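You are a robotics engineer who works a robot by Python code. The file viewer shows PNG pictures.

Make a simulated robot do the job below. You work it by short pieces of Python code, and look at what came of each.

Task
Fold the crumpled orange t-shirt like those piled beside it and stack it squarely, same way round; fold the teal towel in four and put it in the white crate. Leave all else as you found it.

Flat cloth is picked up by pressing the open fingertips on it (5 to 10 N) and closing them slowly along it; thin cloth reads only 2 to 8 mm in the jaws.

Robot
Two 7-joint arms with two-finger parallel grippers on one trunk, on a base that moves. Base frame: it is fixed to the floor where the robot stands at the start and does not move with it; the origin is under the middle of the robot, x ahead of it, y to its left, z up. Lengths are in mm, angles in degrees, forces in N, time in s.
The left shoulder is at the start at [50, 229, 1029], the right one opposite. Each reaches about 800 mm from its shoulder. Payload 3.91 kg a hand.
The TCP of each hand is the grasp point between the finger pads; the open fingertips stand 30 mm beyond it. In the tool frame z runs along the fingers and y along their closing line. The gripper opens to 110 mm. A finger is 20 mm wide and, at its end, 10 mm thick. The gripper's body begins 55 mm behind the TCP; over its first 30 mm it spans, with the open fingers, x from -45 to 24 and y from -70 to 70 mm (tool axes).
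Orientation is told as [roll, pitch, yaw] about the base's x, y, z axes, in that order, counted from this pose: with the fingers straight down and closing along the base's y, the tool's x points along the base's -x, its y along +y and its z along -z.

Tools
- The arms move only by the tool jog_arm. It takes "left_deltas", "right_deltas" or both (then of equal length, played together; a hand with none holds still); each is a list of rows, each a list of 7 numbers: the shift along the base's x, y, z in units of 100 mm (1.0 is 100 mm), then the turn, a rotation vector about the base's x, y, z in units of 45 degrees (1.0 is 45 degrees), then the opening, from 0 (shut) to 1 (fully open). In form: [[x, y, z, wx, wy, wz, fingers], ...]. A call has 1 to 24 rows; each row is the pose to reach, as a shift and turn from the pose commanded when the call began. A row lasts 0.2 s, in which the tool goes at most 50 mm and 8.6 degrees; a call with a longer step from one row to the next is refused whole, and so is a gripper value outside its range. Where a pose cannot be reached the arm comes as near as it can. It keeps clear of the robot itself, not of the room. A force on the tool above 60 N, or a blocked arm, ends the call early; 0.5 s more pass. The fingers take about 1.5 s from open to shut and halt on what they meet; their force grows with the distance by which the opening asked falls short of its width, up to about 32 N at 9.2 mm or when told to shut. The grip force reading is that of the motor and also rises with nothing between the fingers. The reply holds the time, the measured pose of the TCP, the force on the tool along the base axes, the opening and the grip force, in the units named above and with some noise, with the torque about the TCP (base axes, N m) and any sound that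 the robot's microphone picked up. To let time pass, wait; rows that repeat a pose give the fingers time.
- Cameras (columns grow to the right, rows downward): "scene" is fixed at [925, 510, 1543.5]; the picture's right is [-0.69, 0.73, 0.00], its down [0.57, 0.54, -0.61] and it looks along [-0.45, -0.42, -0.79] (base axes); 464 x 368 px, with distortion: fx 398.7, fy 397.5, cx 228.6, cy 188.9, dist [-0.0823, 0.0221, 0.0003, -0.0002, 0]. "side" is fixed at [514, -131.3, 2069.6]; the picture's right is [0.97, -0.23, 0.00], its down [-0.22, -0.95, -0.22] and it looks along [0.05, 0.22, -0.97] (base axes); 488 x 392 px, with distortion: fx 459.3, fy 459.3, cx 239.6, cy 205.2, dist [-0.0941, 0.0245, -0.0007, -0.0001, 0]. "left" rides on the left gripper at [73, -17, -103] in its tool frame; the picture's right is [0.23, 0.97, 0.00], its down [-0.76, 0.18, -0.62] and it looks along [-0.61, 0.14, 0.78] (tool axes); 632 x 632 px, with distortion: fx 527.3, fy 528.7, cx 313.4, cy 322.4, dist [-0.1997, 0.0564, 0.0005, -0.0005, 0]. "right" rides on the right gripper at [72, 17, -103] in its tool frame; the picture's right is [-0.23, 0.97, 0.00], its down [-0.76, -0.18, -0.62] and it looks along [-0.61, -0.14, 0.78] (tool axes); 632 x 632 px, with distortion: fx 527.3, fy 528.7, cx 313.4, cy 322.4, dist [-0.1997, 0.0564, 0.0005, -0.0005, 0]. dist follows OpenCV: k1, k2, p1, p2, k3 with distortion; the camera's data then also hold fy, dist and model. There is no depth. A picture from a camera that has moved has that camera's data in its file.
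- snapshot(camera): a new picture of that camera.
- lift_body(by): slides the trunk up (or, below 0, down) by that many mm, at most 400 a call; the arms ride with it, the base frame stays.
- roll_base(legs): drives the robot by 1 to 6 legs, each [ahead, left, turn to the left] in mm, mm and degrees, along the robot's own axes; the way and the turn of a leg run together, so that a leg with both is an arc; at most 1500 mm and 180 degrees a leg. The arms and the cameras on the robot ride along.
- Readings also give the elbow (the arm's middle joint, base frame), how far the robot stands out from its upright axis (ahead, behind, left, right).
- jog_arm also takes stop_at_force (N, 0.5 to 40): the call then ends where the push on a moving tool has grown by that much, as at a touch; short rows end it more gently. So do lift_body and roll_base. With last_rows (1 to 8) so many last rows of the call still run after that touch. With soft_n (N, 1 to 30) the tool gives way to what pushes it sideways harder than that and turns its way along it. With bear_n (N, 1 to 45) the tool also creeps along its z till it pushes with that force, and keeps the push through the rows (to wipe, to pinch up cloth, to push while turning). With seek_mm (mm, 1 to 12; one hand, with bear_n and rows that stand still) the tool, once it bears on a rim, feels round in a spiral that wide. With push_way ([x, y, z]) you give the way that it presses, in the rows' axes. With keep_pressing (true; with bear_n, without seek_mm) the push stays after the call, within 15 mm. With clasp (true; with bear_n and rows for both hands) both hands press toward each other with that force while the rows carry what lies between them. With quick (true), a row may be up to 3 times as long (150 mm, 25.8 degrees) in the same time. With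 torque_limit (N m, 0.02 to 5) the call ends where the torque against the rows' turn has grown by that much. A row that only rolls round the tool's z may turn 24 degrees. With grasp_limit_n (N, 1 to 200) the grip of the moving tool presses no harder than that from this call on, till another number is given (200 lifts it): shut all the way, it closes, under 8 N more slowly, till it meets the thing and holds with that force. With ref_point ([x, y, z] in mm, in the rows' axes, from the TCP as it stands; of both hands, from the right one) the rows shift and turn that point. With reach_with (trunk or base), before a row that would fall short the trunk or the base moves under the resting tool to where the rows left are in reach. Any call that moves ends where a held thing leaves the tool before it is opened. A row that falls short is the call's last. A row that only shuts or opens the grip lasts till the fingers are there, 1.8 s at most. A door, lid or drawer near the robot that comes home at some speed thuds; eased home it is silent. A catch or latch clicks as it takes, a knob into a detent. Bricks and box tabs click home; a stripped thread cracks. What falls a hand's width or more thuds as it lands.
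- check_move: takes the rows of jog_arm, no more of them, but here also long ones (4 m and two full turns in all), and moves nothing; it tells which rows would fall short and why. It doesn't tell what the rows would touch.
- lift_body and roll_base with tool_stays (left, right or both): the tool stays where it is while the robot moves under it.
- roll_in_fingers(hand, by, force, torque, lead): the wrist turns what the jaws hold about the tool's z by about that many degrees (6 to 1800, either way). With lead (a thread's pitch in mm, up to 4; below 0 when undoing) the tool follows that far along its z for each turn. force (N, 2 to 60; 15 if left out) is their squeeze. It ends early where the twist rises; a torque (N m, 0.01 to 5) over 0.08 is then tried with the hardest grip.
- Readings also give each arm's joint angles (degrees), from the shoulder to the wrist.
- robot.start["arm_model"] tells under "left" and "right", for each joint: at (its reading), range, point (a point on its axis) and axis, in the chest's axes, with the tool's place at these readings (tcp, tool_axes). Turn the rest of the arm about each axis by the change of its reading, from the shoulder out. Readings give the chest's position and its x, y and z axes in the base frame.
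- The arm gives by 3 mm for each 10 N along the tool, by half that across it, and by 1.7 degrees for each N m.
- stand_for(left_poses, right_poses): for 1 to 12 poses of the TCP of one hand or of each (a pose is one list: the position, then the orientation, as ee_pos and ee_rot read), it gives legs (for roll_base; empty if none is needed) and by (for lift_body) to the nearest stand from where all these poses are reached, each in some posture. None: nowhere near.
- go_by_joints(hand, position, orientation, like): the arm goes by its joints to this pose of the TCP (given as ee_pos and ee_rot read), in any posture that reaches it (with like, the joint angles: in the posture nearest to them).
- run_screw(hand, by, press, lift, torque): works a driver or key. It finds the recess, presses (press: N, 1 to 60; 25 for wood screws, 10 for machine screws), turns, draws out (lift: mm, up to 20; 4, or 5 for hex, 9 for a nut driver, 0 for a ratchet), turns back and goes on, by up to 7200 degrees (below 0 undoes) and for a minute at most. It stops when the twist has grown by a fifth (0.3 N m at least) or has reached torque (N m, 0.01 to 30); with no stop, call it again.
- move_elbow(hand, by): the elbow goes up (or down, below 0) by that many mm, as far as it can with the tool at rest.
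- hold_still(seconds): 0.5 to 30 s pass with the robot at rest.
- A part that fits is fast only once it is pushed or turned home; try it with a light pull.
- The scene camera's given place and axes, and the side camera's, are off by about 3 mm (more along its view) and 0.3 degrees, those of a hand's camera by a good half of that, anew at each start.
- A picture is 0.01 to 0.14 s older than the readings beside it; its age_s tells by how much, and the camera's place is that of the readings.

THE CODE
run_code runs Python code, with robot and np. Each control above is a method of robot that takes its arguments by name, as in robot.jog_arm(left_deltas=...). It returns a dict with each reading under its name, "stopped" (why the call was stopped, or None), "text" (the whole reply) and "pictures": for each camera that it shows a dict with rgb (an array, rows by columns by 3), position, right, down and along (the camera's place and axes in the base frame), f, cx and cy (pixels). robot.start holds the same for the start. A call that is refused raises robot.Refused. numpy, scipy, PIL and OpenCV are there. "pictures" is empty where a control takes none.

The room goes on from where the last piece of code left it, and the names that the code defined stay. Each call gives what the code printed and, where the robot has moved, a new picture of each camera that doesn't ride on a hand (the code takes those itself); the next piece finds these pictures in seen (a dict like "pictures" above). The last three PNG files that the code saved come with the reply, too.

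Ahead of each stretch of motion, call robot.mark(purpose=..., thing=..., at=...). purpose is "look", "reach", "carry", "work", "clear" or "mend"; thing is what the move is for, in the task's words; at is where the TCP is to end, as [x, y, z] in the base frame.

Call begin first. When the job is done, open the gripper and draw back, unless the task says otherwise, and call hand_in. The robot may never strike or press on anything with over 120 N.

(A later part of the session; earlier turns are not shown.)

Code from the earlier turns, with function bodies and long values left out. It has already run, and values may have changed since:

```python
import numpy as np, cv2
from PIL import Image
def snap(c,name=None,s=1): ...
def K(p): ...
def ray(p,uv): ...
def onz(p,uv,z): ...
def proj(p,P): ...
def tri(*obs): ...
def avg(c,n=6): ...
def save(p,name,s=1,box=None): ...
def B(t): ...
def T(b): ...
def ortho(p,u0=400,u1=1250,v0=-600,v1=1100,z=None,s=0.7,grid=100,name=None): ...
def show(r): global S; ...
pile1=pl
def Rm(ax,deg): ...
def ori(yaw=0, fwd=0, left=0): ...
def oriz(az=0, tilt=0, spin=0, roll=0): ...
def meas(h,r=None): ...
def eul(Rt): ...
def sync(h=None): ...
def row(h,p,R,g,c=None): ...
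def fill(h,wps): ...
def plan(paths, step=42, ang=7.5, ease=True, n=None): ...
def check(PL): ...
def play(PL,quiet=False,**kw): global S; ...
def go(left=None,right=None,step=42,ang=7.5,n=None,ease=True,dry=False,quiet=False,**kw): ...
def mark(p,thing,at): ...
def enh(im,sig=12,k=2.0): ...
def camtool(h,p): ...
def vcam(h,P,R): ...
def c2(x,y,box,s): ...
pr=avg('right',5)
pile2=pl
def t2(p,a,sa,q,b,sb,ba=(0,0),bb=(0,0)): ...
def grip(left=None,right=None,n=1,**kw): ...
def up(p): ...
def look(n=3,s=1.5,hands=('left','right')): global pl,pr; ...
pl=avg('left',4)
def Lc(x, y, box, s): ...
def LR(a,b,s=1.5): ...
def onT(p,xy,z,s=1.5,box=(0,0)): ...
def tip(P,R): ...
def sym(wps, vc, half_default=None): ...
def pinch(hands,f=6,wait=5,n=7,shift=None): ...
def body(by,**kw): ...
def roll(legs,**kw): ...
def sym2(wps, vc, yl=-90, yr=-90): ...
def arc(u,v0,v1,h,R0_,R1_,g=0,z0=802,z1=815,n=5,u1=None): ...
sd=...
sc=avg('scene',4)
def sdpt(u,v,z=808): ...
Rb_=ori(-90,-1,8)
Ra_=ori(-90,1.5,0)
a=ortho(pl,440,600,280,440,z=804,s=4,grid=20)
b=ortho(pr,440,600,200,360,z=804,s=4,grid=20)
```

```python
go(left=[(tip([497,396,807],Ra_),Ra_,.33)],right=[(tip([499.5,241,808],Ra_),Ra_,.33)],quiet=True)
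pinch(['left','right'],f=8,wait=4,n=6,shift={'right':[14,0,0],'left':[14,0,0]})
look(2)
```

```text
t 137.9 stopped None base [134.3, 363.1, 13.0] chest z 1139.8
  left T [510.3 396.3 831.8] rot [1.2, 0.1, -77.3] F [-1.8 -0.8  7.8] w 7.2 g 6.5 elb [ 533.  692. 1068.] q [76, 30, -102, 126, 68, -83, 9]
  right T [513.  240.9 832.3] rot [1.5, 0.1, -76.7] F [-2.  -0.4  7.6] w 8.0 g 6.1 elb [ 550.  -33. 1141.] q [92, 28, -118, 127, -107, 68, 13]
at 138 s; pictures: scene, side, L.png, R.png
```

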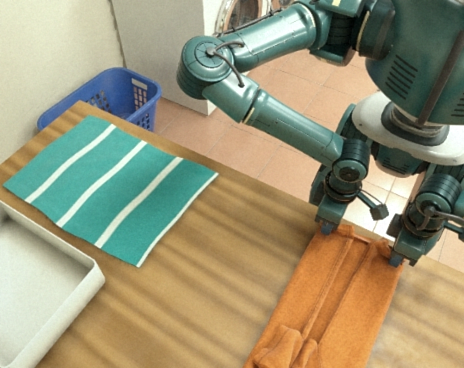

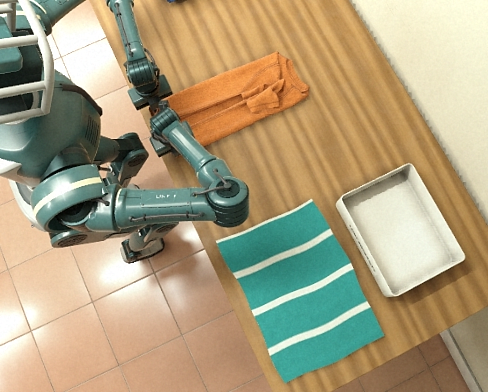

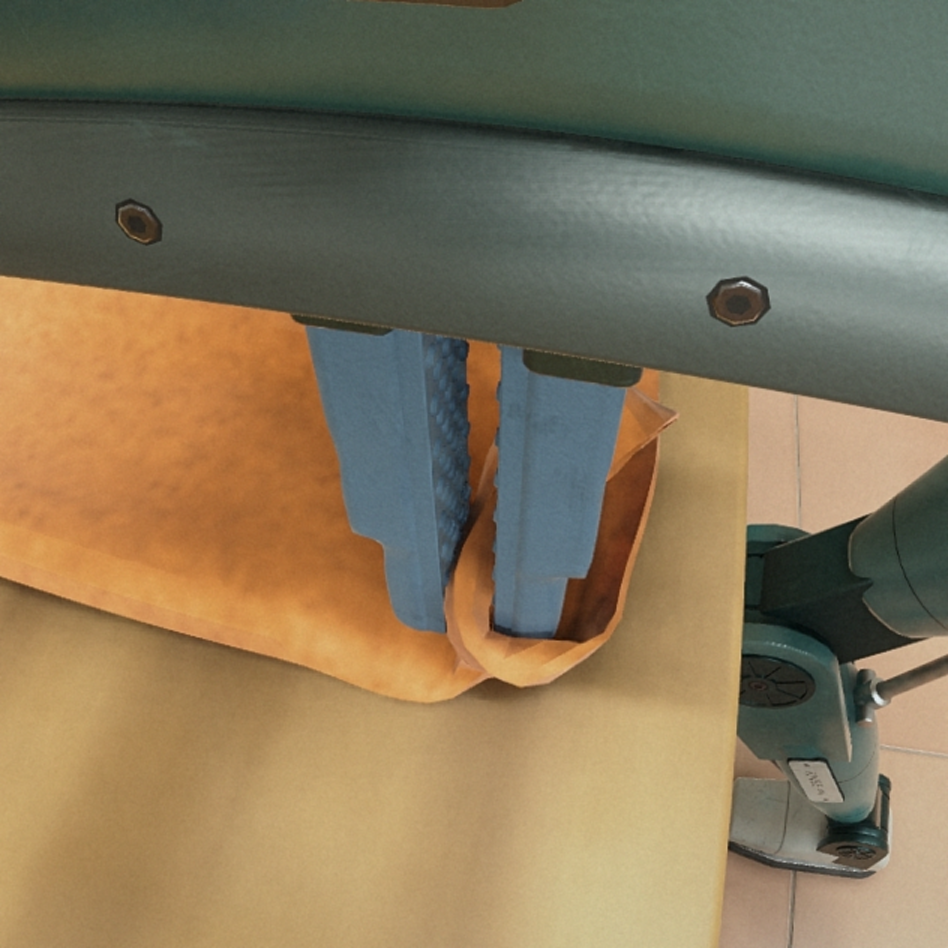

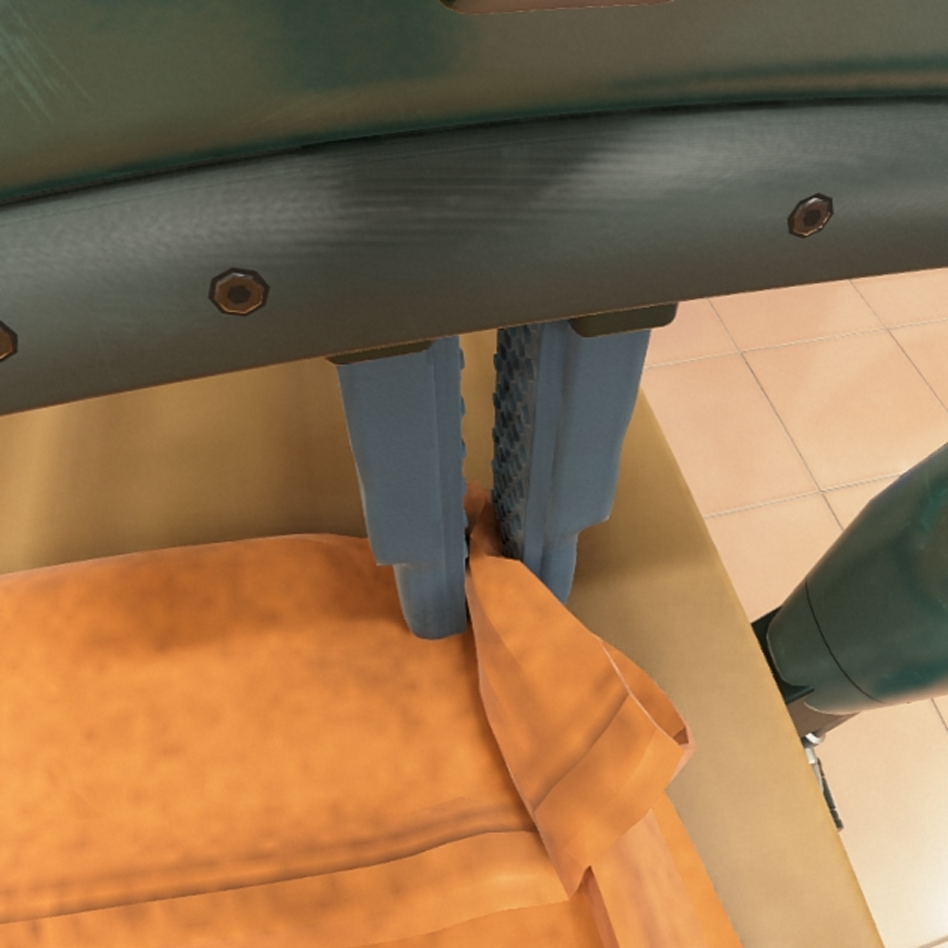

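```python
Lw,Rw=sym2([(506,77.5,840,0,0),(490,77.5,970,0,0)],318.5)
r=go(left=Lw,right=Rw,dry=True)
if 'every row' in r['text']:
    mark('work','orange t-shirt hem',Lw[-1][0])
    go(left=Lw,right=Rw,step=22)
    look(2);sd=avg('side',3);ortho(sd,430,1080,0,650,z=808,s=1.4,name='o.png')
```

```text
6 rows: every row is in reach
t 140.2 stopped None base [134.3, 363.1, 13.0] chest z 1140.1
  left T [490.3 396.1 997.4] rot [0.2, 0.0, -77.0] F [ 0.2 -0.7  0. ] w 4.6 g 32.1 elb [ 542.  690. 1154.] q [92, 30, -81, 133, 98, -96, 14]
  right T [491.3 240.5 997.9] rot [0.2, 0.2, -77.4] F [0.2 0.2 0. ] w 7.2 g 3.6 elb [ 522.  -56. 1233.] q [111, 33, -98, 135, -75, 80, 10]
at 140 s; pictures: scene, side, L.png, R.png, o.png
```

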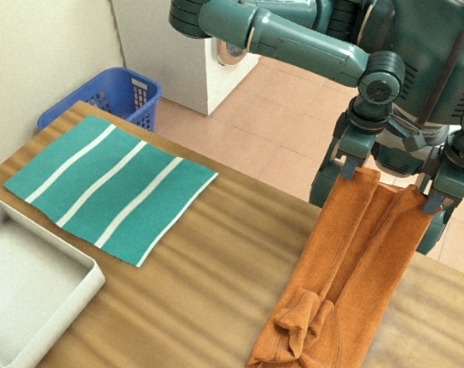

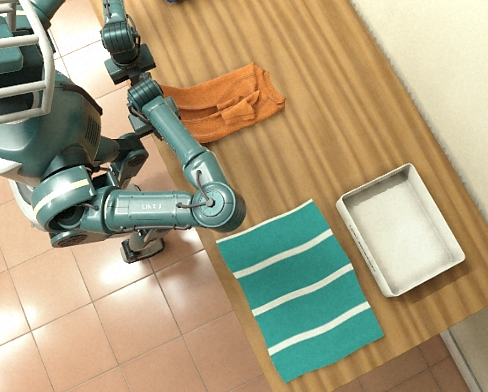

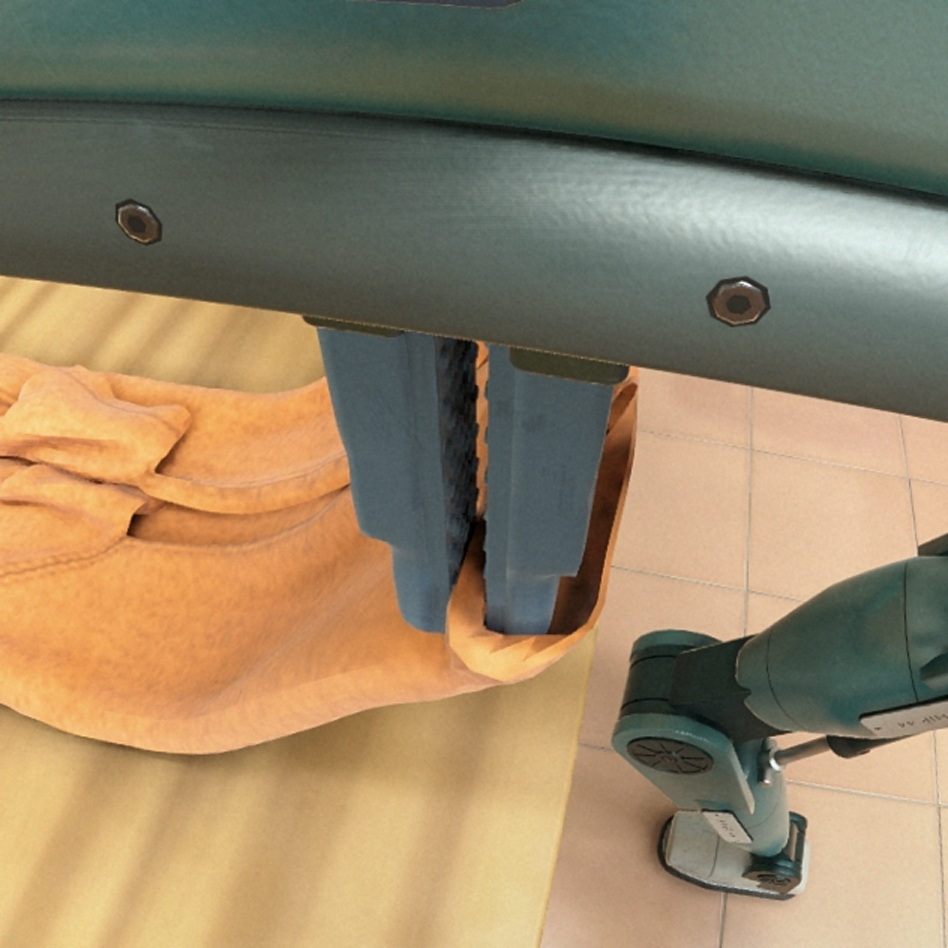

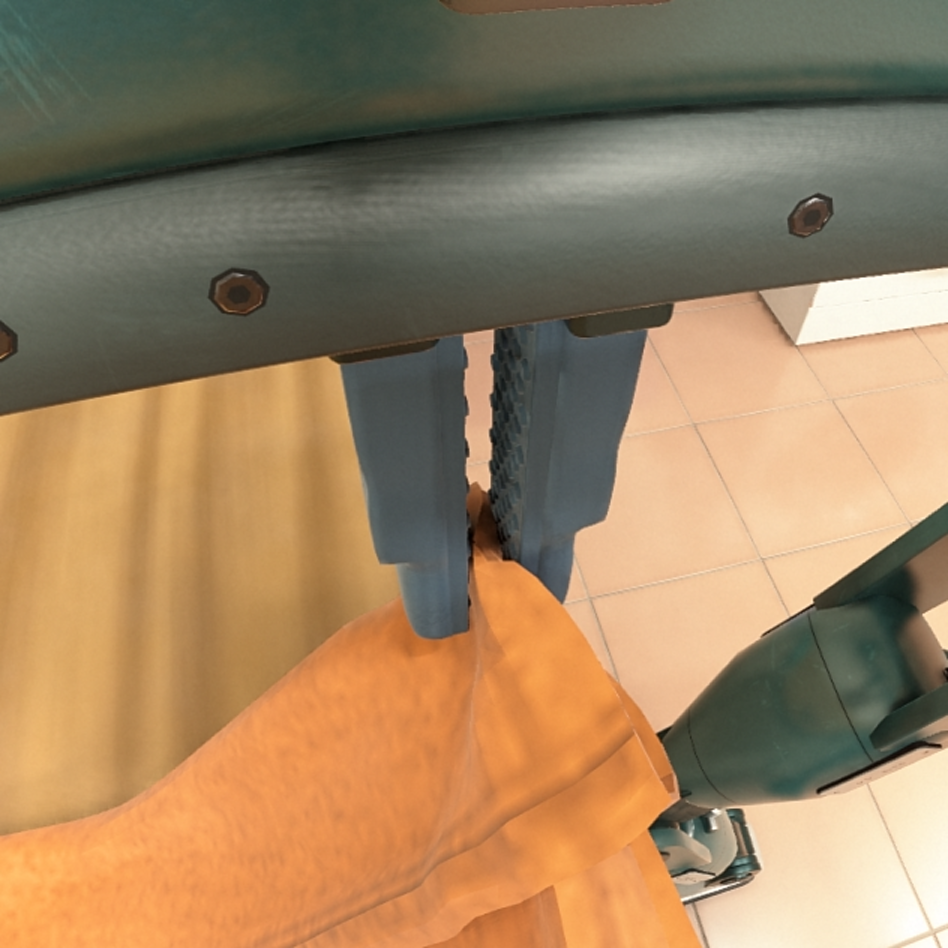

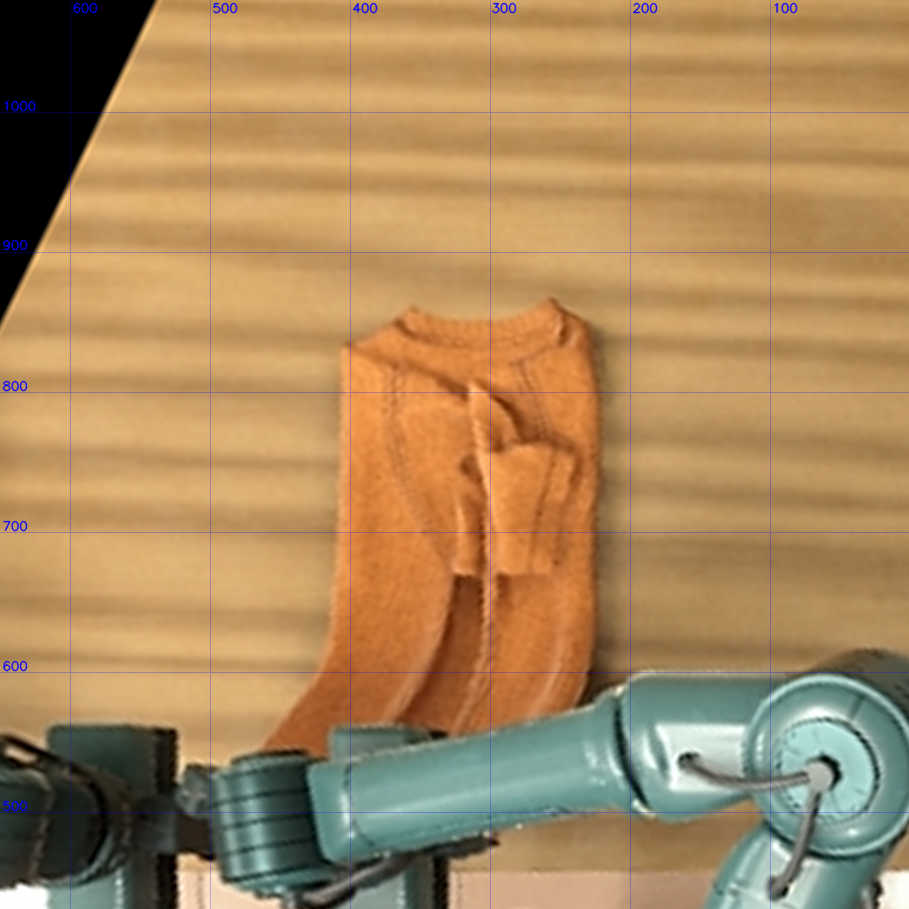

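```python
Lw,Rw=sym2([(490,77.5,1015,0,0)],317.5)
go(left=Lw,right=Rw,step=20,quiet=True)
sd=avg('side',3);im=ortho(sd,550,950,150,480,z=808,s=2.5,grid=0)
m=(im[...,0].astype(int)-im[...,1]>75)&(im[...,0].astype(int)-im[...,2]>120)
us=950-np.nonzero(m.sum(1)>4)[0][0]/2.5;print('collar tips u (side cam)',us)
ortho(sd,550,950,150,480,z=808,s=2.5,grid=50,name='o.png');show(S)
```

```text
collar tips u (side cam) 826.0
t 141.6 stopped None base [134.3, 363.1, 13.0] chest z 1139.3
  left T [ 490.7  394.9 1042.4] rot [0.2, 0.0, -77.0] F [-0.2 -0.7 -0.1] w 4.6 g 31.9 elb [ 541.  687. 1184.] q [98, 29, -77, 131, 107, -98, 14]
  right T [ 490.7  240.1 1042.9] rot [0.2, 0.2, -77.4] F [ 0.1 -0.  -0.2] w 7.2 g 3.7 elb [ 511.  -60. 1252.] q [115, 34, -92, 132, -67, 85, 8]
at 142 s; pictures: scene, side, o.png
```

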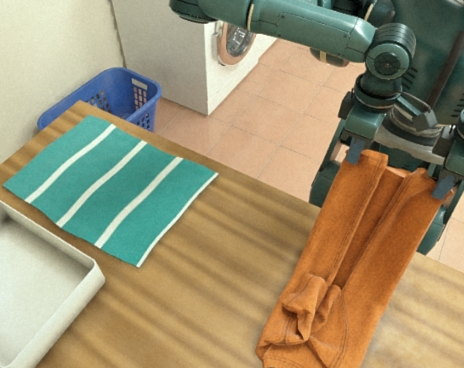

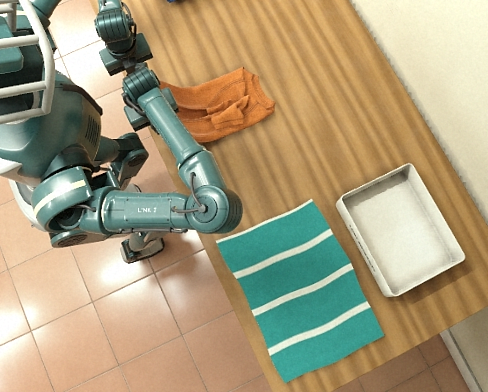

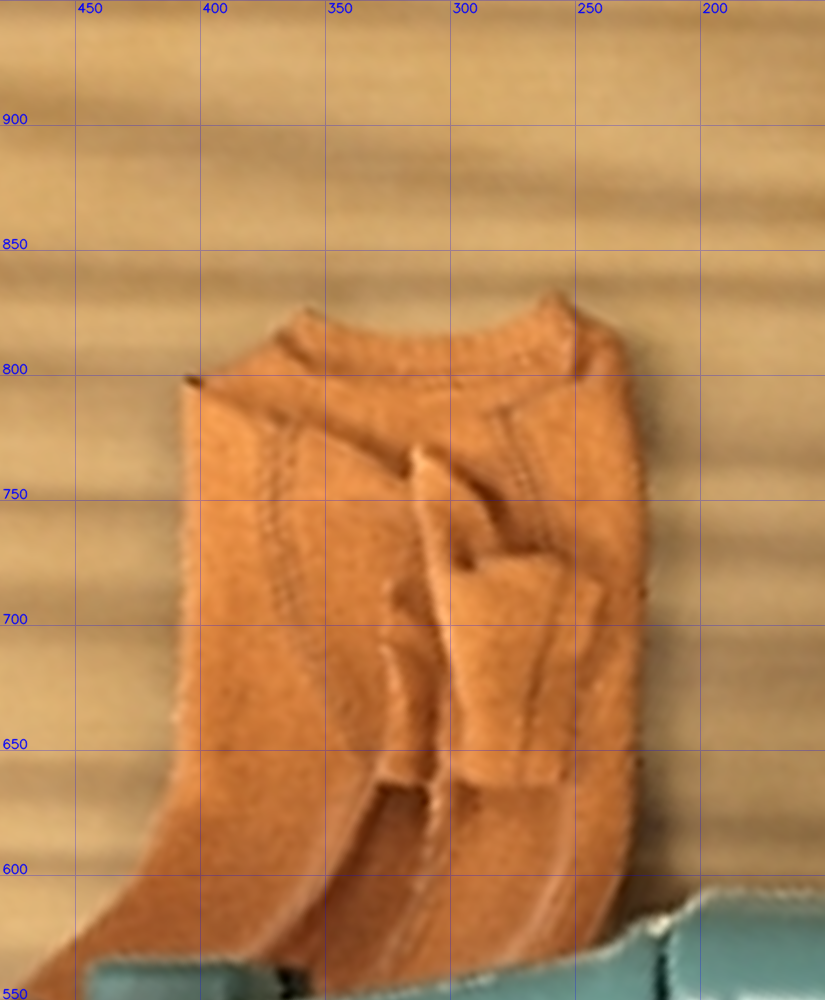

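```python
Lw,Rw=sym2([(595,77.5,980,0,0),(705,77.5,915,-5,0),(757,77.5,855,-10,0),(768,77.5,823,-12,0)],312)
r=go(left=Lw,right=Rw,dry=True)
if 'every row' in r['text']:
    mark('work','orange t-shirt hem',Lw[-1][0])
    go(left=Lw,right=Rw,step=26)
    look(2);sd=avg('side',3);ortho(sd,500,900,150,480,z=812,s=2.5,grid=50,name='o.png')
```

```text
10 rows: every row is in reach
t 145.4 stopped None base [134.3, 363.1, 13.0] chest z 1140.1
  left T [774.4 388.9 849.1] rot [-11.8, 0.1, -77.2] F [ 0.1 -0.4  0.6] w 4.6 g 31.7 elb [ 569.  559. 1079.] q [78, 4, -88, 43, 89, -92, -52]
  right T [775.5 234.  850. ] rot [-12.0, -0.1, -77.5] F [-0.3 -0.1  0.1] w 7.2 g 3.8 elb [ 574.   68. 1108.] q [85, 9, -104, 47, -76, 85, -52]
at 150 s; pictures: scene, side, L.png, R.png, o.png
```

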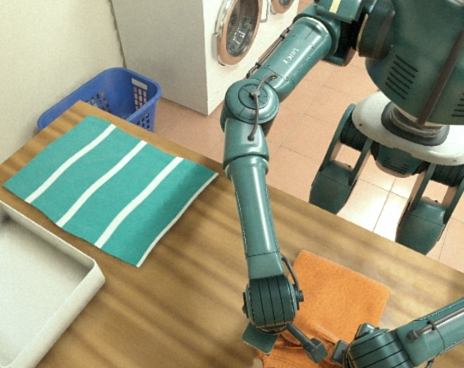

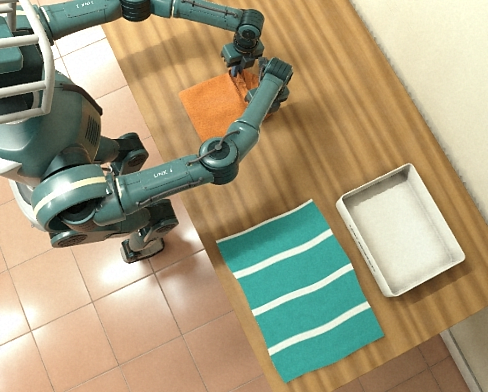

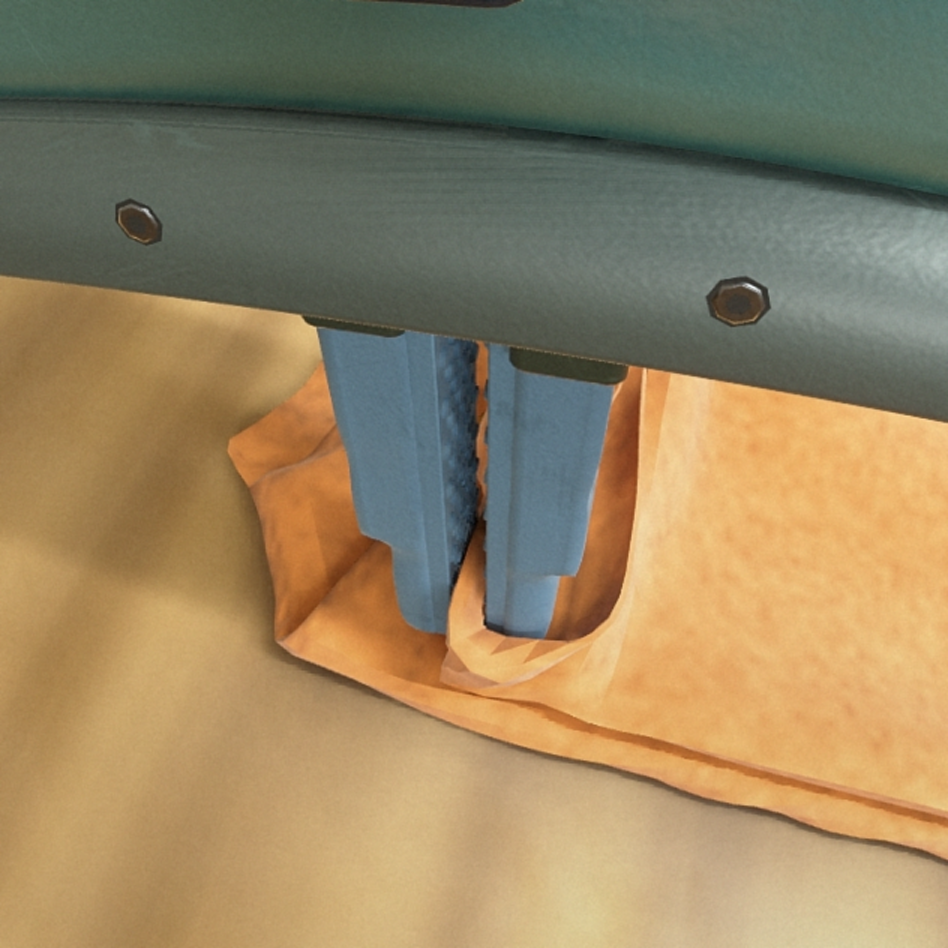

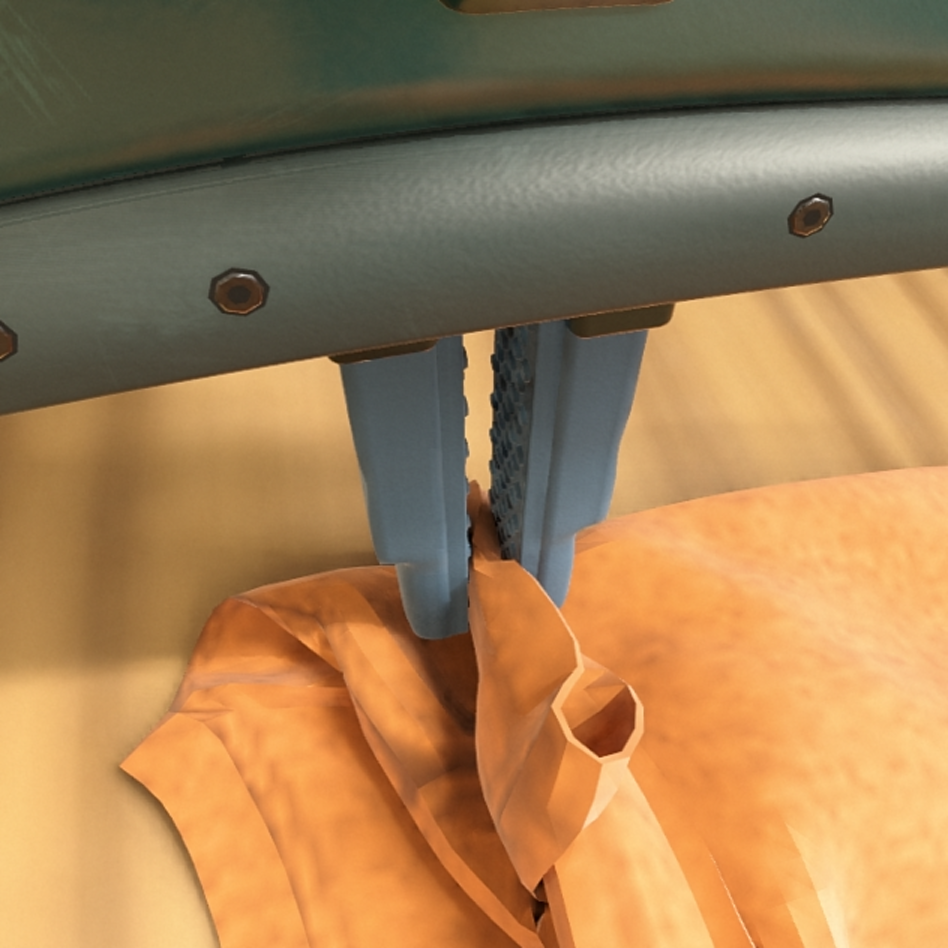

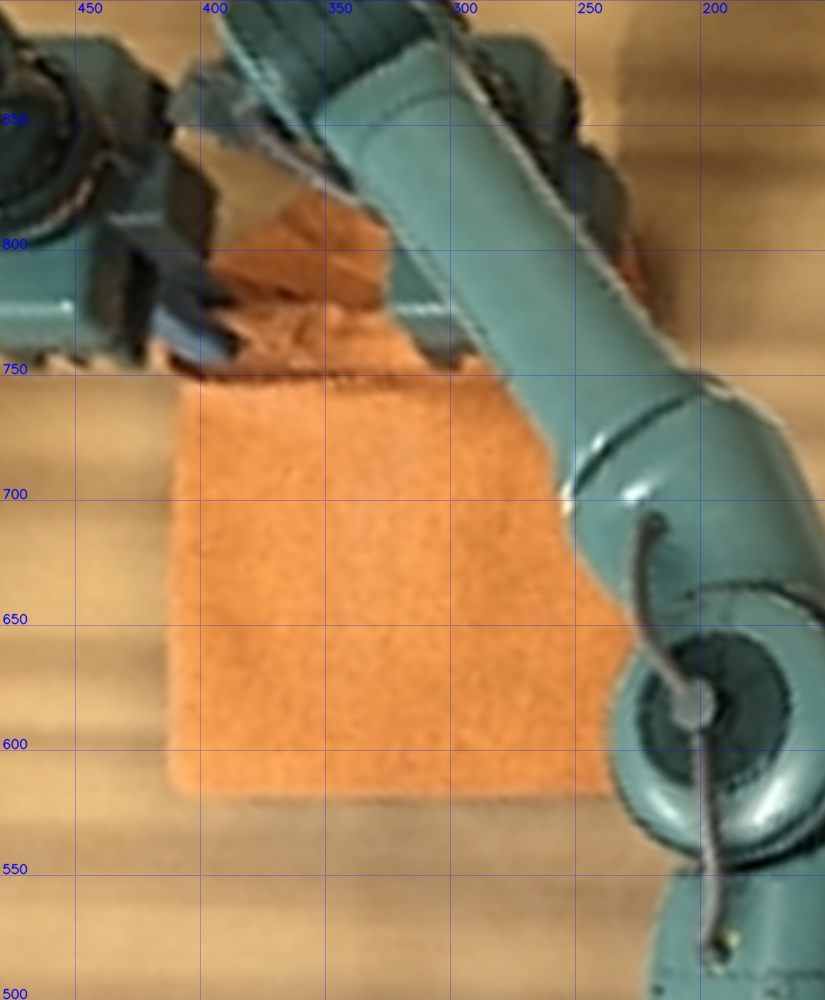

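```python
Lw,Rw=sym2([(779,77.5,824,-10,.22),(806,77.5,834,-3,.26),(812,77.5,885,0,.36)],312)
r=go(left=Lw,right=Rw,dry=True)
if 'every row' in r['text']:
    mark('clear','orange t-shirt hem',Lw[-1][0])
    go(left=Lw[:1],right=Rw[:1],n=3,ease=False,quiet=True)
    go(left=Lw[1:],right=Rw[1:],step=18)
    look(3);sd=avg('side',3)
    a=ortho(pl,700,880,260,440,z=806,s=3.5,grid=20);b=ortho(pr,700,880,180,360,z=806,s=3.5,grid=20)
    Image.fromarray(np.hstack([a,b])).save('o.png')
```

```text
5 rows: every row is in reach
t 155.5 stopped None base [134.3, 363.1, 13.0] chest z 1138.4
  left T [812.8 389.9 912.4] rot [0.1, 0.0, -77.2] F [-0.3 -0.4  0.4] w 38.8 g 0.0 elb [ 574.  572. 1117.] q [86, 7, -89, 48, 87, -87, -49]
  right T [812.6 234.4 912.8] rot [0.0, 0.1, -77.5] F [ 0.2 -0.  -0.2] w 38.4 g 0.0 elb [ 574.   55. 1146.] q [92, 11, -103, 53, -80, 81, -49]
at 156 s; pictures: scene, side, L.png, R.png, o.png
```

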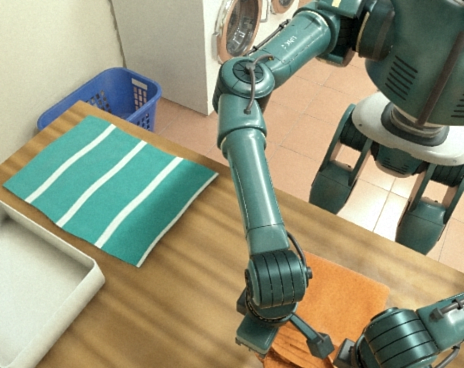

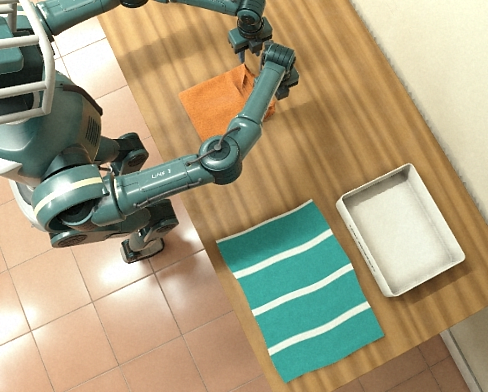

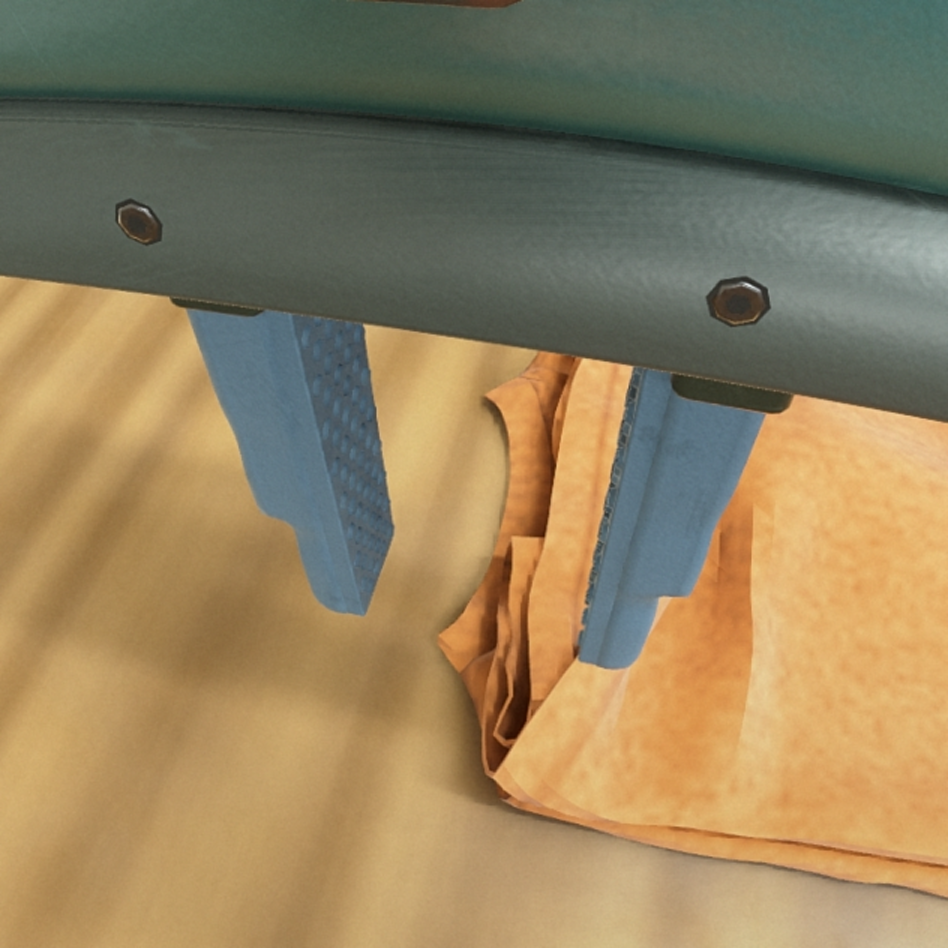

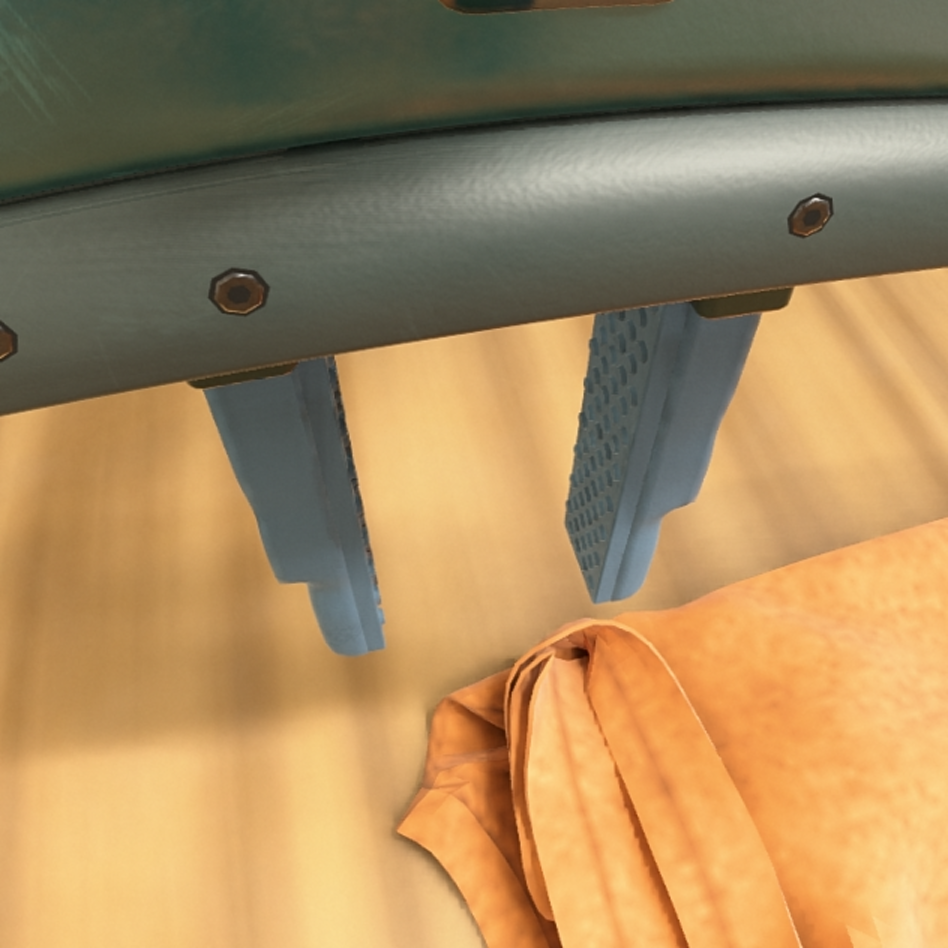

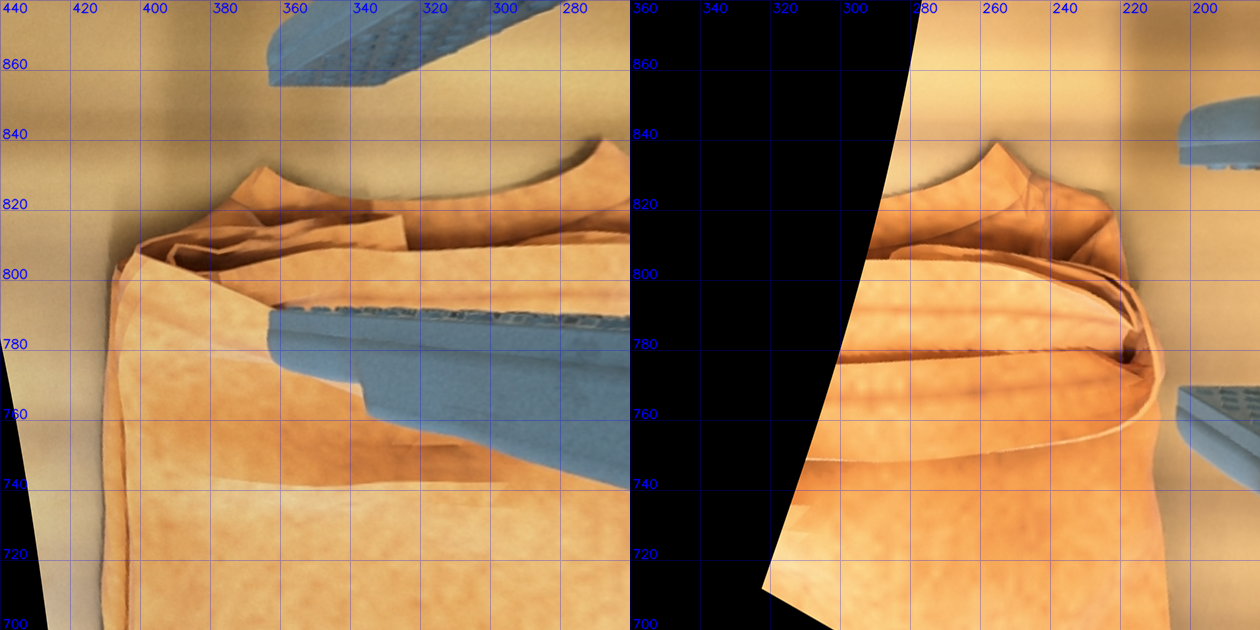

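```python
a=ortho(pile2,640,960,670,950,z=828,s=2.6,grid=20);b=ortho(pile1,640,960,670,950,z=828,s=2.6,grid=20)
Image.fromarray(np.hstack([a,b])).save('o.png')
ortho(sd,540,860,180,460,z=812,s=2.6,grid=20,name='o2.png')
```

```text
at 156 s; pictures: o.png, o2.png
```

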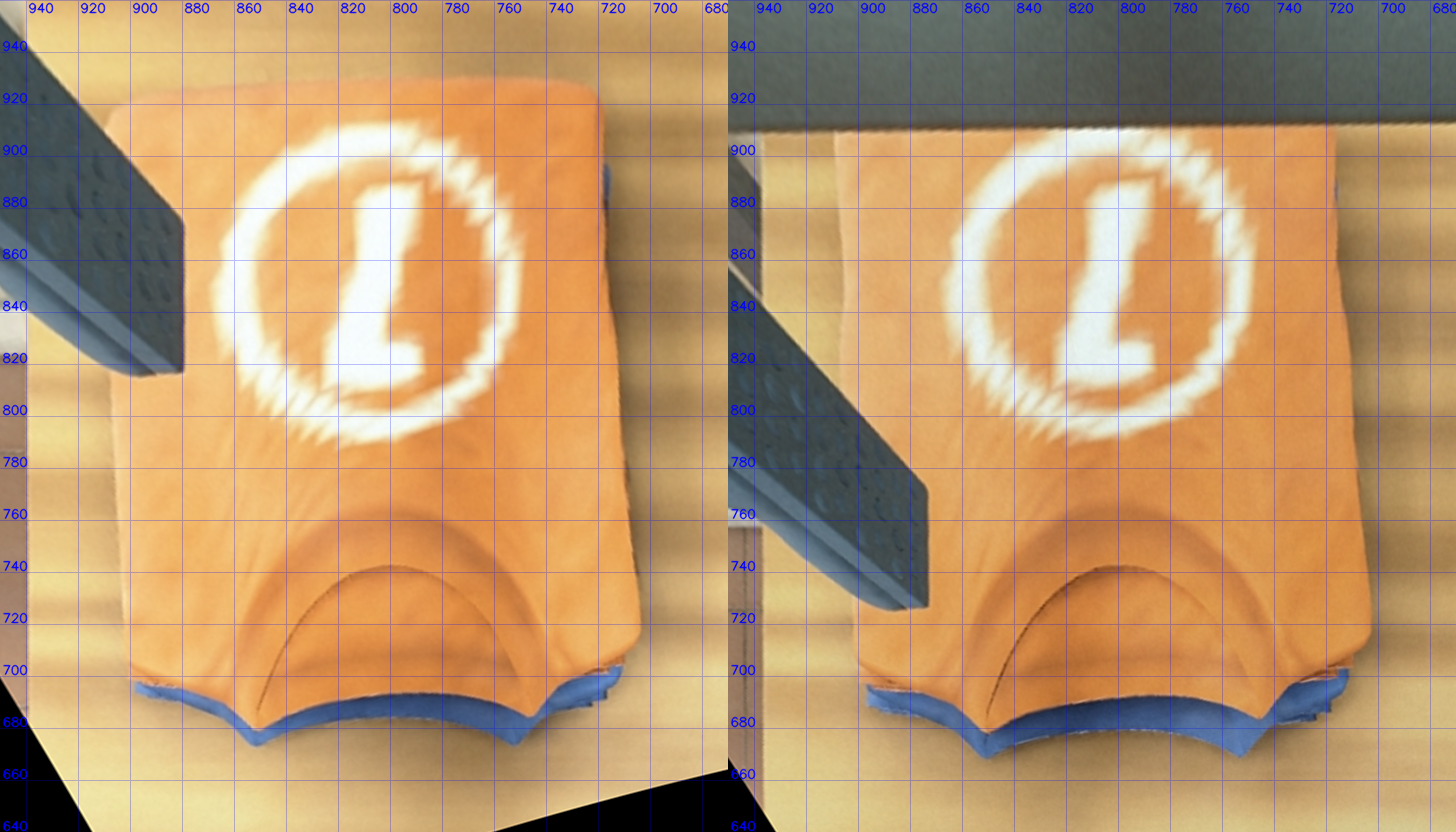

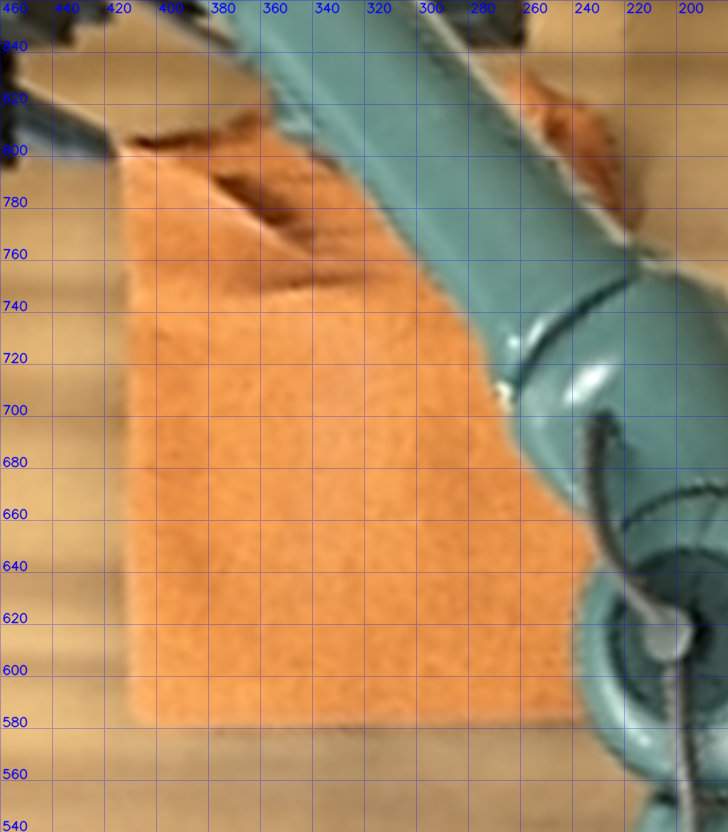

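```python
Lw,Rw=sym2([(598,77.5,868,4,.42)],315)
mark('reach','folded orange t-shirt',Lw[-1][0])
go(left=Lw,right=Rw)
look(3);sd=avg('side',3)
a=ortho(pl,540,700,280,440,z=808,s=4,grid=20);b=ortho(pr,540,700,180,340,z=808,s=4,grid=20)
Image.fromarray(np.hstack([a,b])).save('o.png')
ortho(sd,540,860,180,460,z=812,s=2.6,grid=20,name='o2.png')
```

```text
t 158.2 stopped None base [134.3, 363.1, 13.0] chest z 1138.5
  left T [596.9 392.9 894.5] rot [4.4, -0.1, -77.1] F [-0.3 -0.2  0.7] w 44.5 g 0.1 elb [ 541.  690. 1106.] q [83, 30, -94, 116, 78, -86, -4]
  right T [596.6 236.9 895.8] rot [4.0, 0.0, -77.6] F [ 0.1 -0.   0.2] w 47.1 g 0.1 elb [ 541.  -46. 1177.] q [100, 31, -111, 117, -94, 72, -3]
at 158 s; pictures: scene, side, R.png, o.png, o2.png
```

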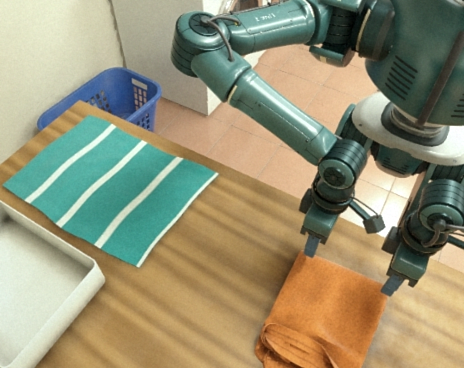

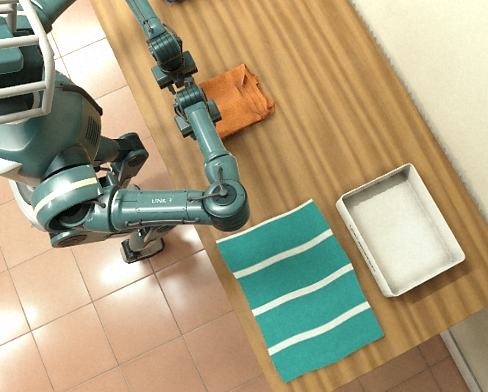

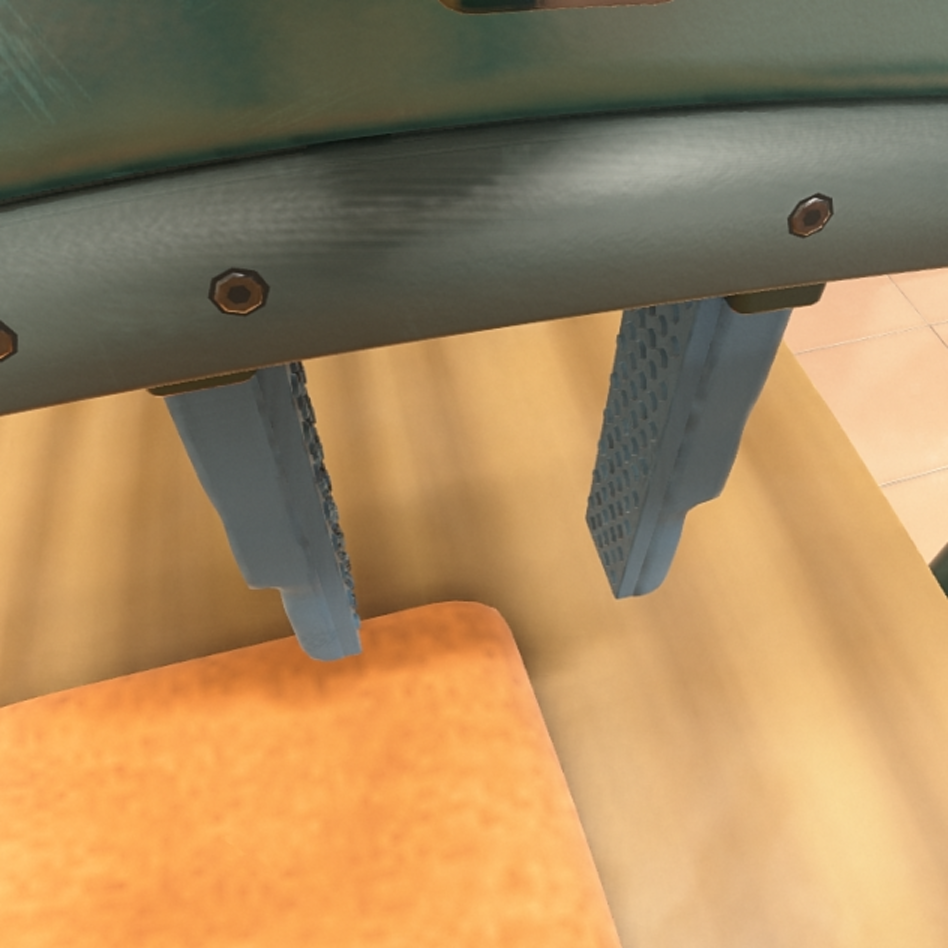

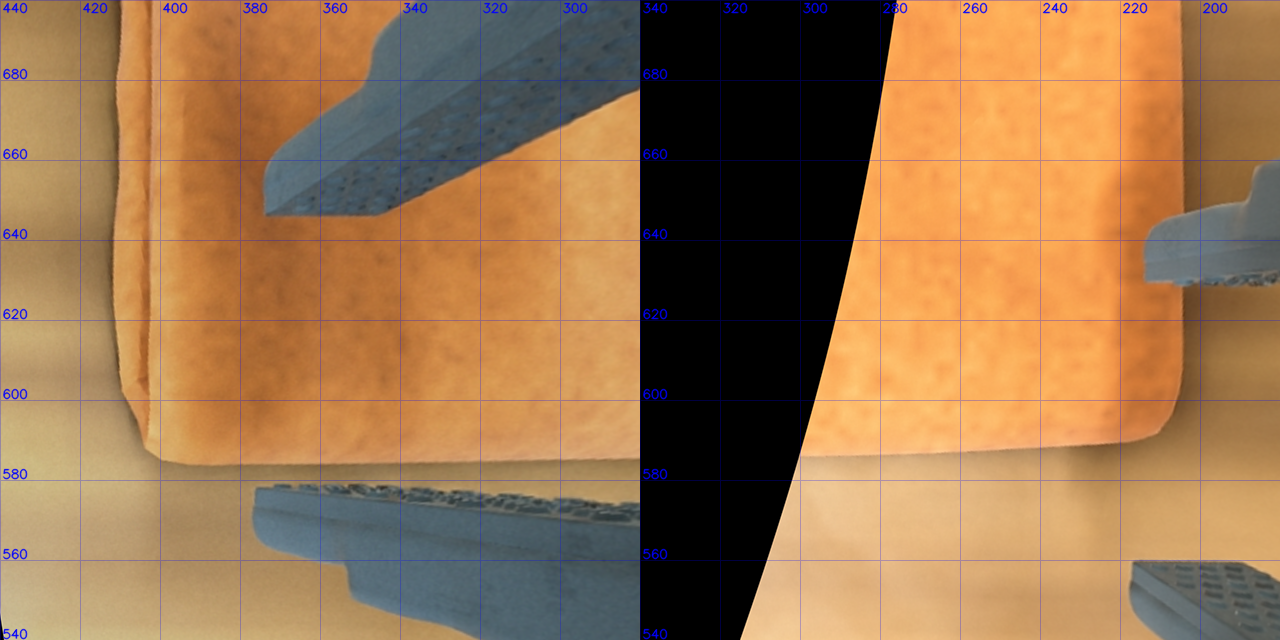

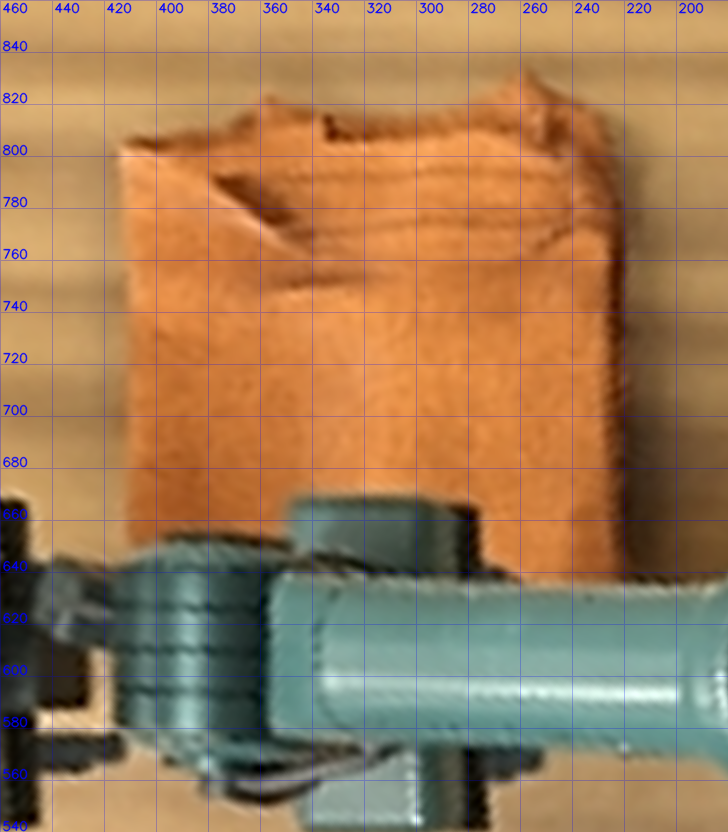

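```python
Rp=ori(-91,5)
go(left=[(tip([599,388,840],Rp),Rp,.42),(tip([600,388,814],Rp),Rp,.42)],right=[(tip([603,233,840],Rp),Rp,.42),(tip([604,233,815],Rp),Rp,.42)],quiet=True)
pinch(['left','right'],f=7,wait=4,n=6,shift={'right':[14,0,0],'left':[14,0,0]})
look(2)
```

```text
t 162.0 stopped None base [134.3, 363.1, 13.0] chest z 1138.7
  left T [612.1 387.6 834.1] rot [5.2, -0.2, -78.1] F [-2.2 -0.9  7.1] w 6.5 g 20.2 elb [ 540.  679. 1074.] q [77, 28, -98, 109, 70, -80, -7]
  right T [616.6 234.2 838.1] rot [5.4, 0.5, -78.4] F [-1.5  1.2  7.1] w 7.2 g 18.0 elb [ 547.  -39. 1143.] q [92, 29, -114, 111, -102, 67, -3]
at 162 s; pictures: scene, side, L.png, R.png
```

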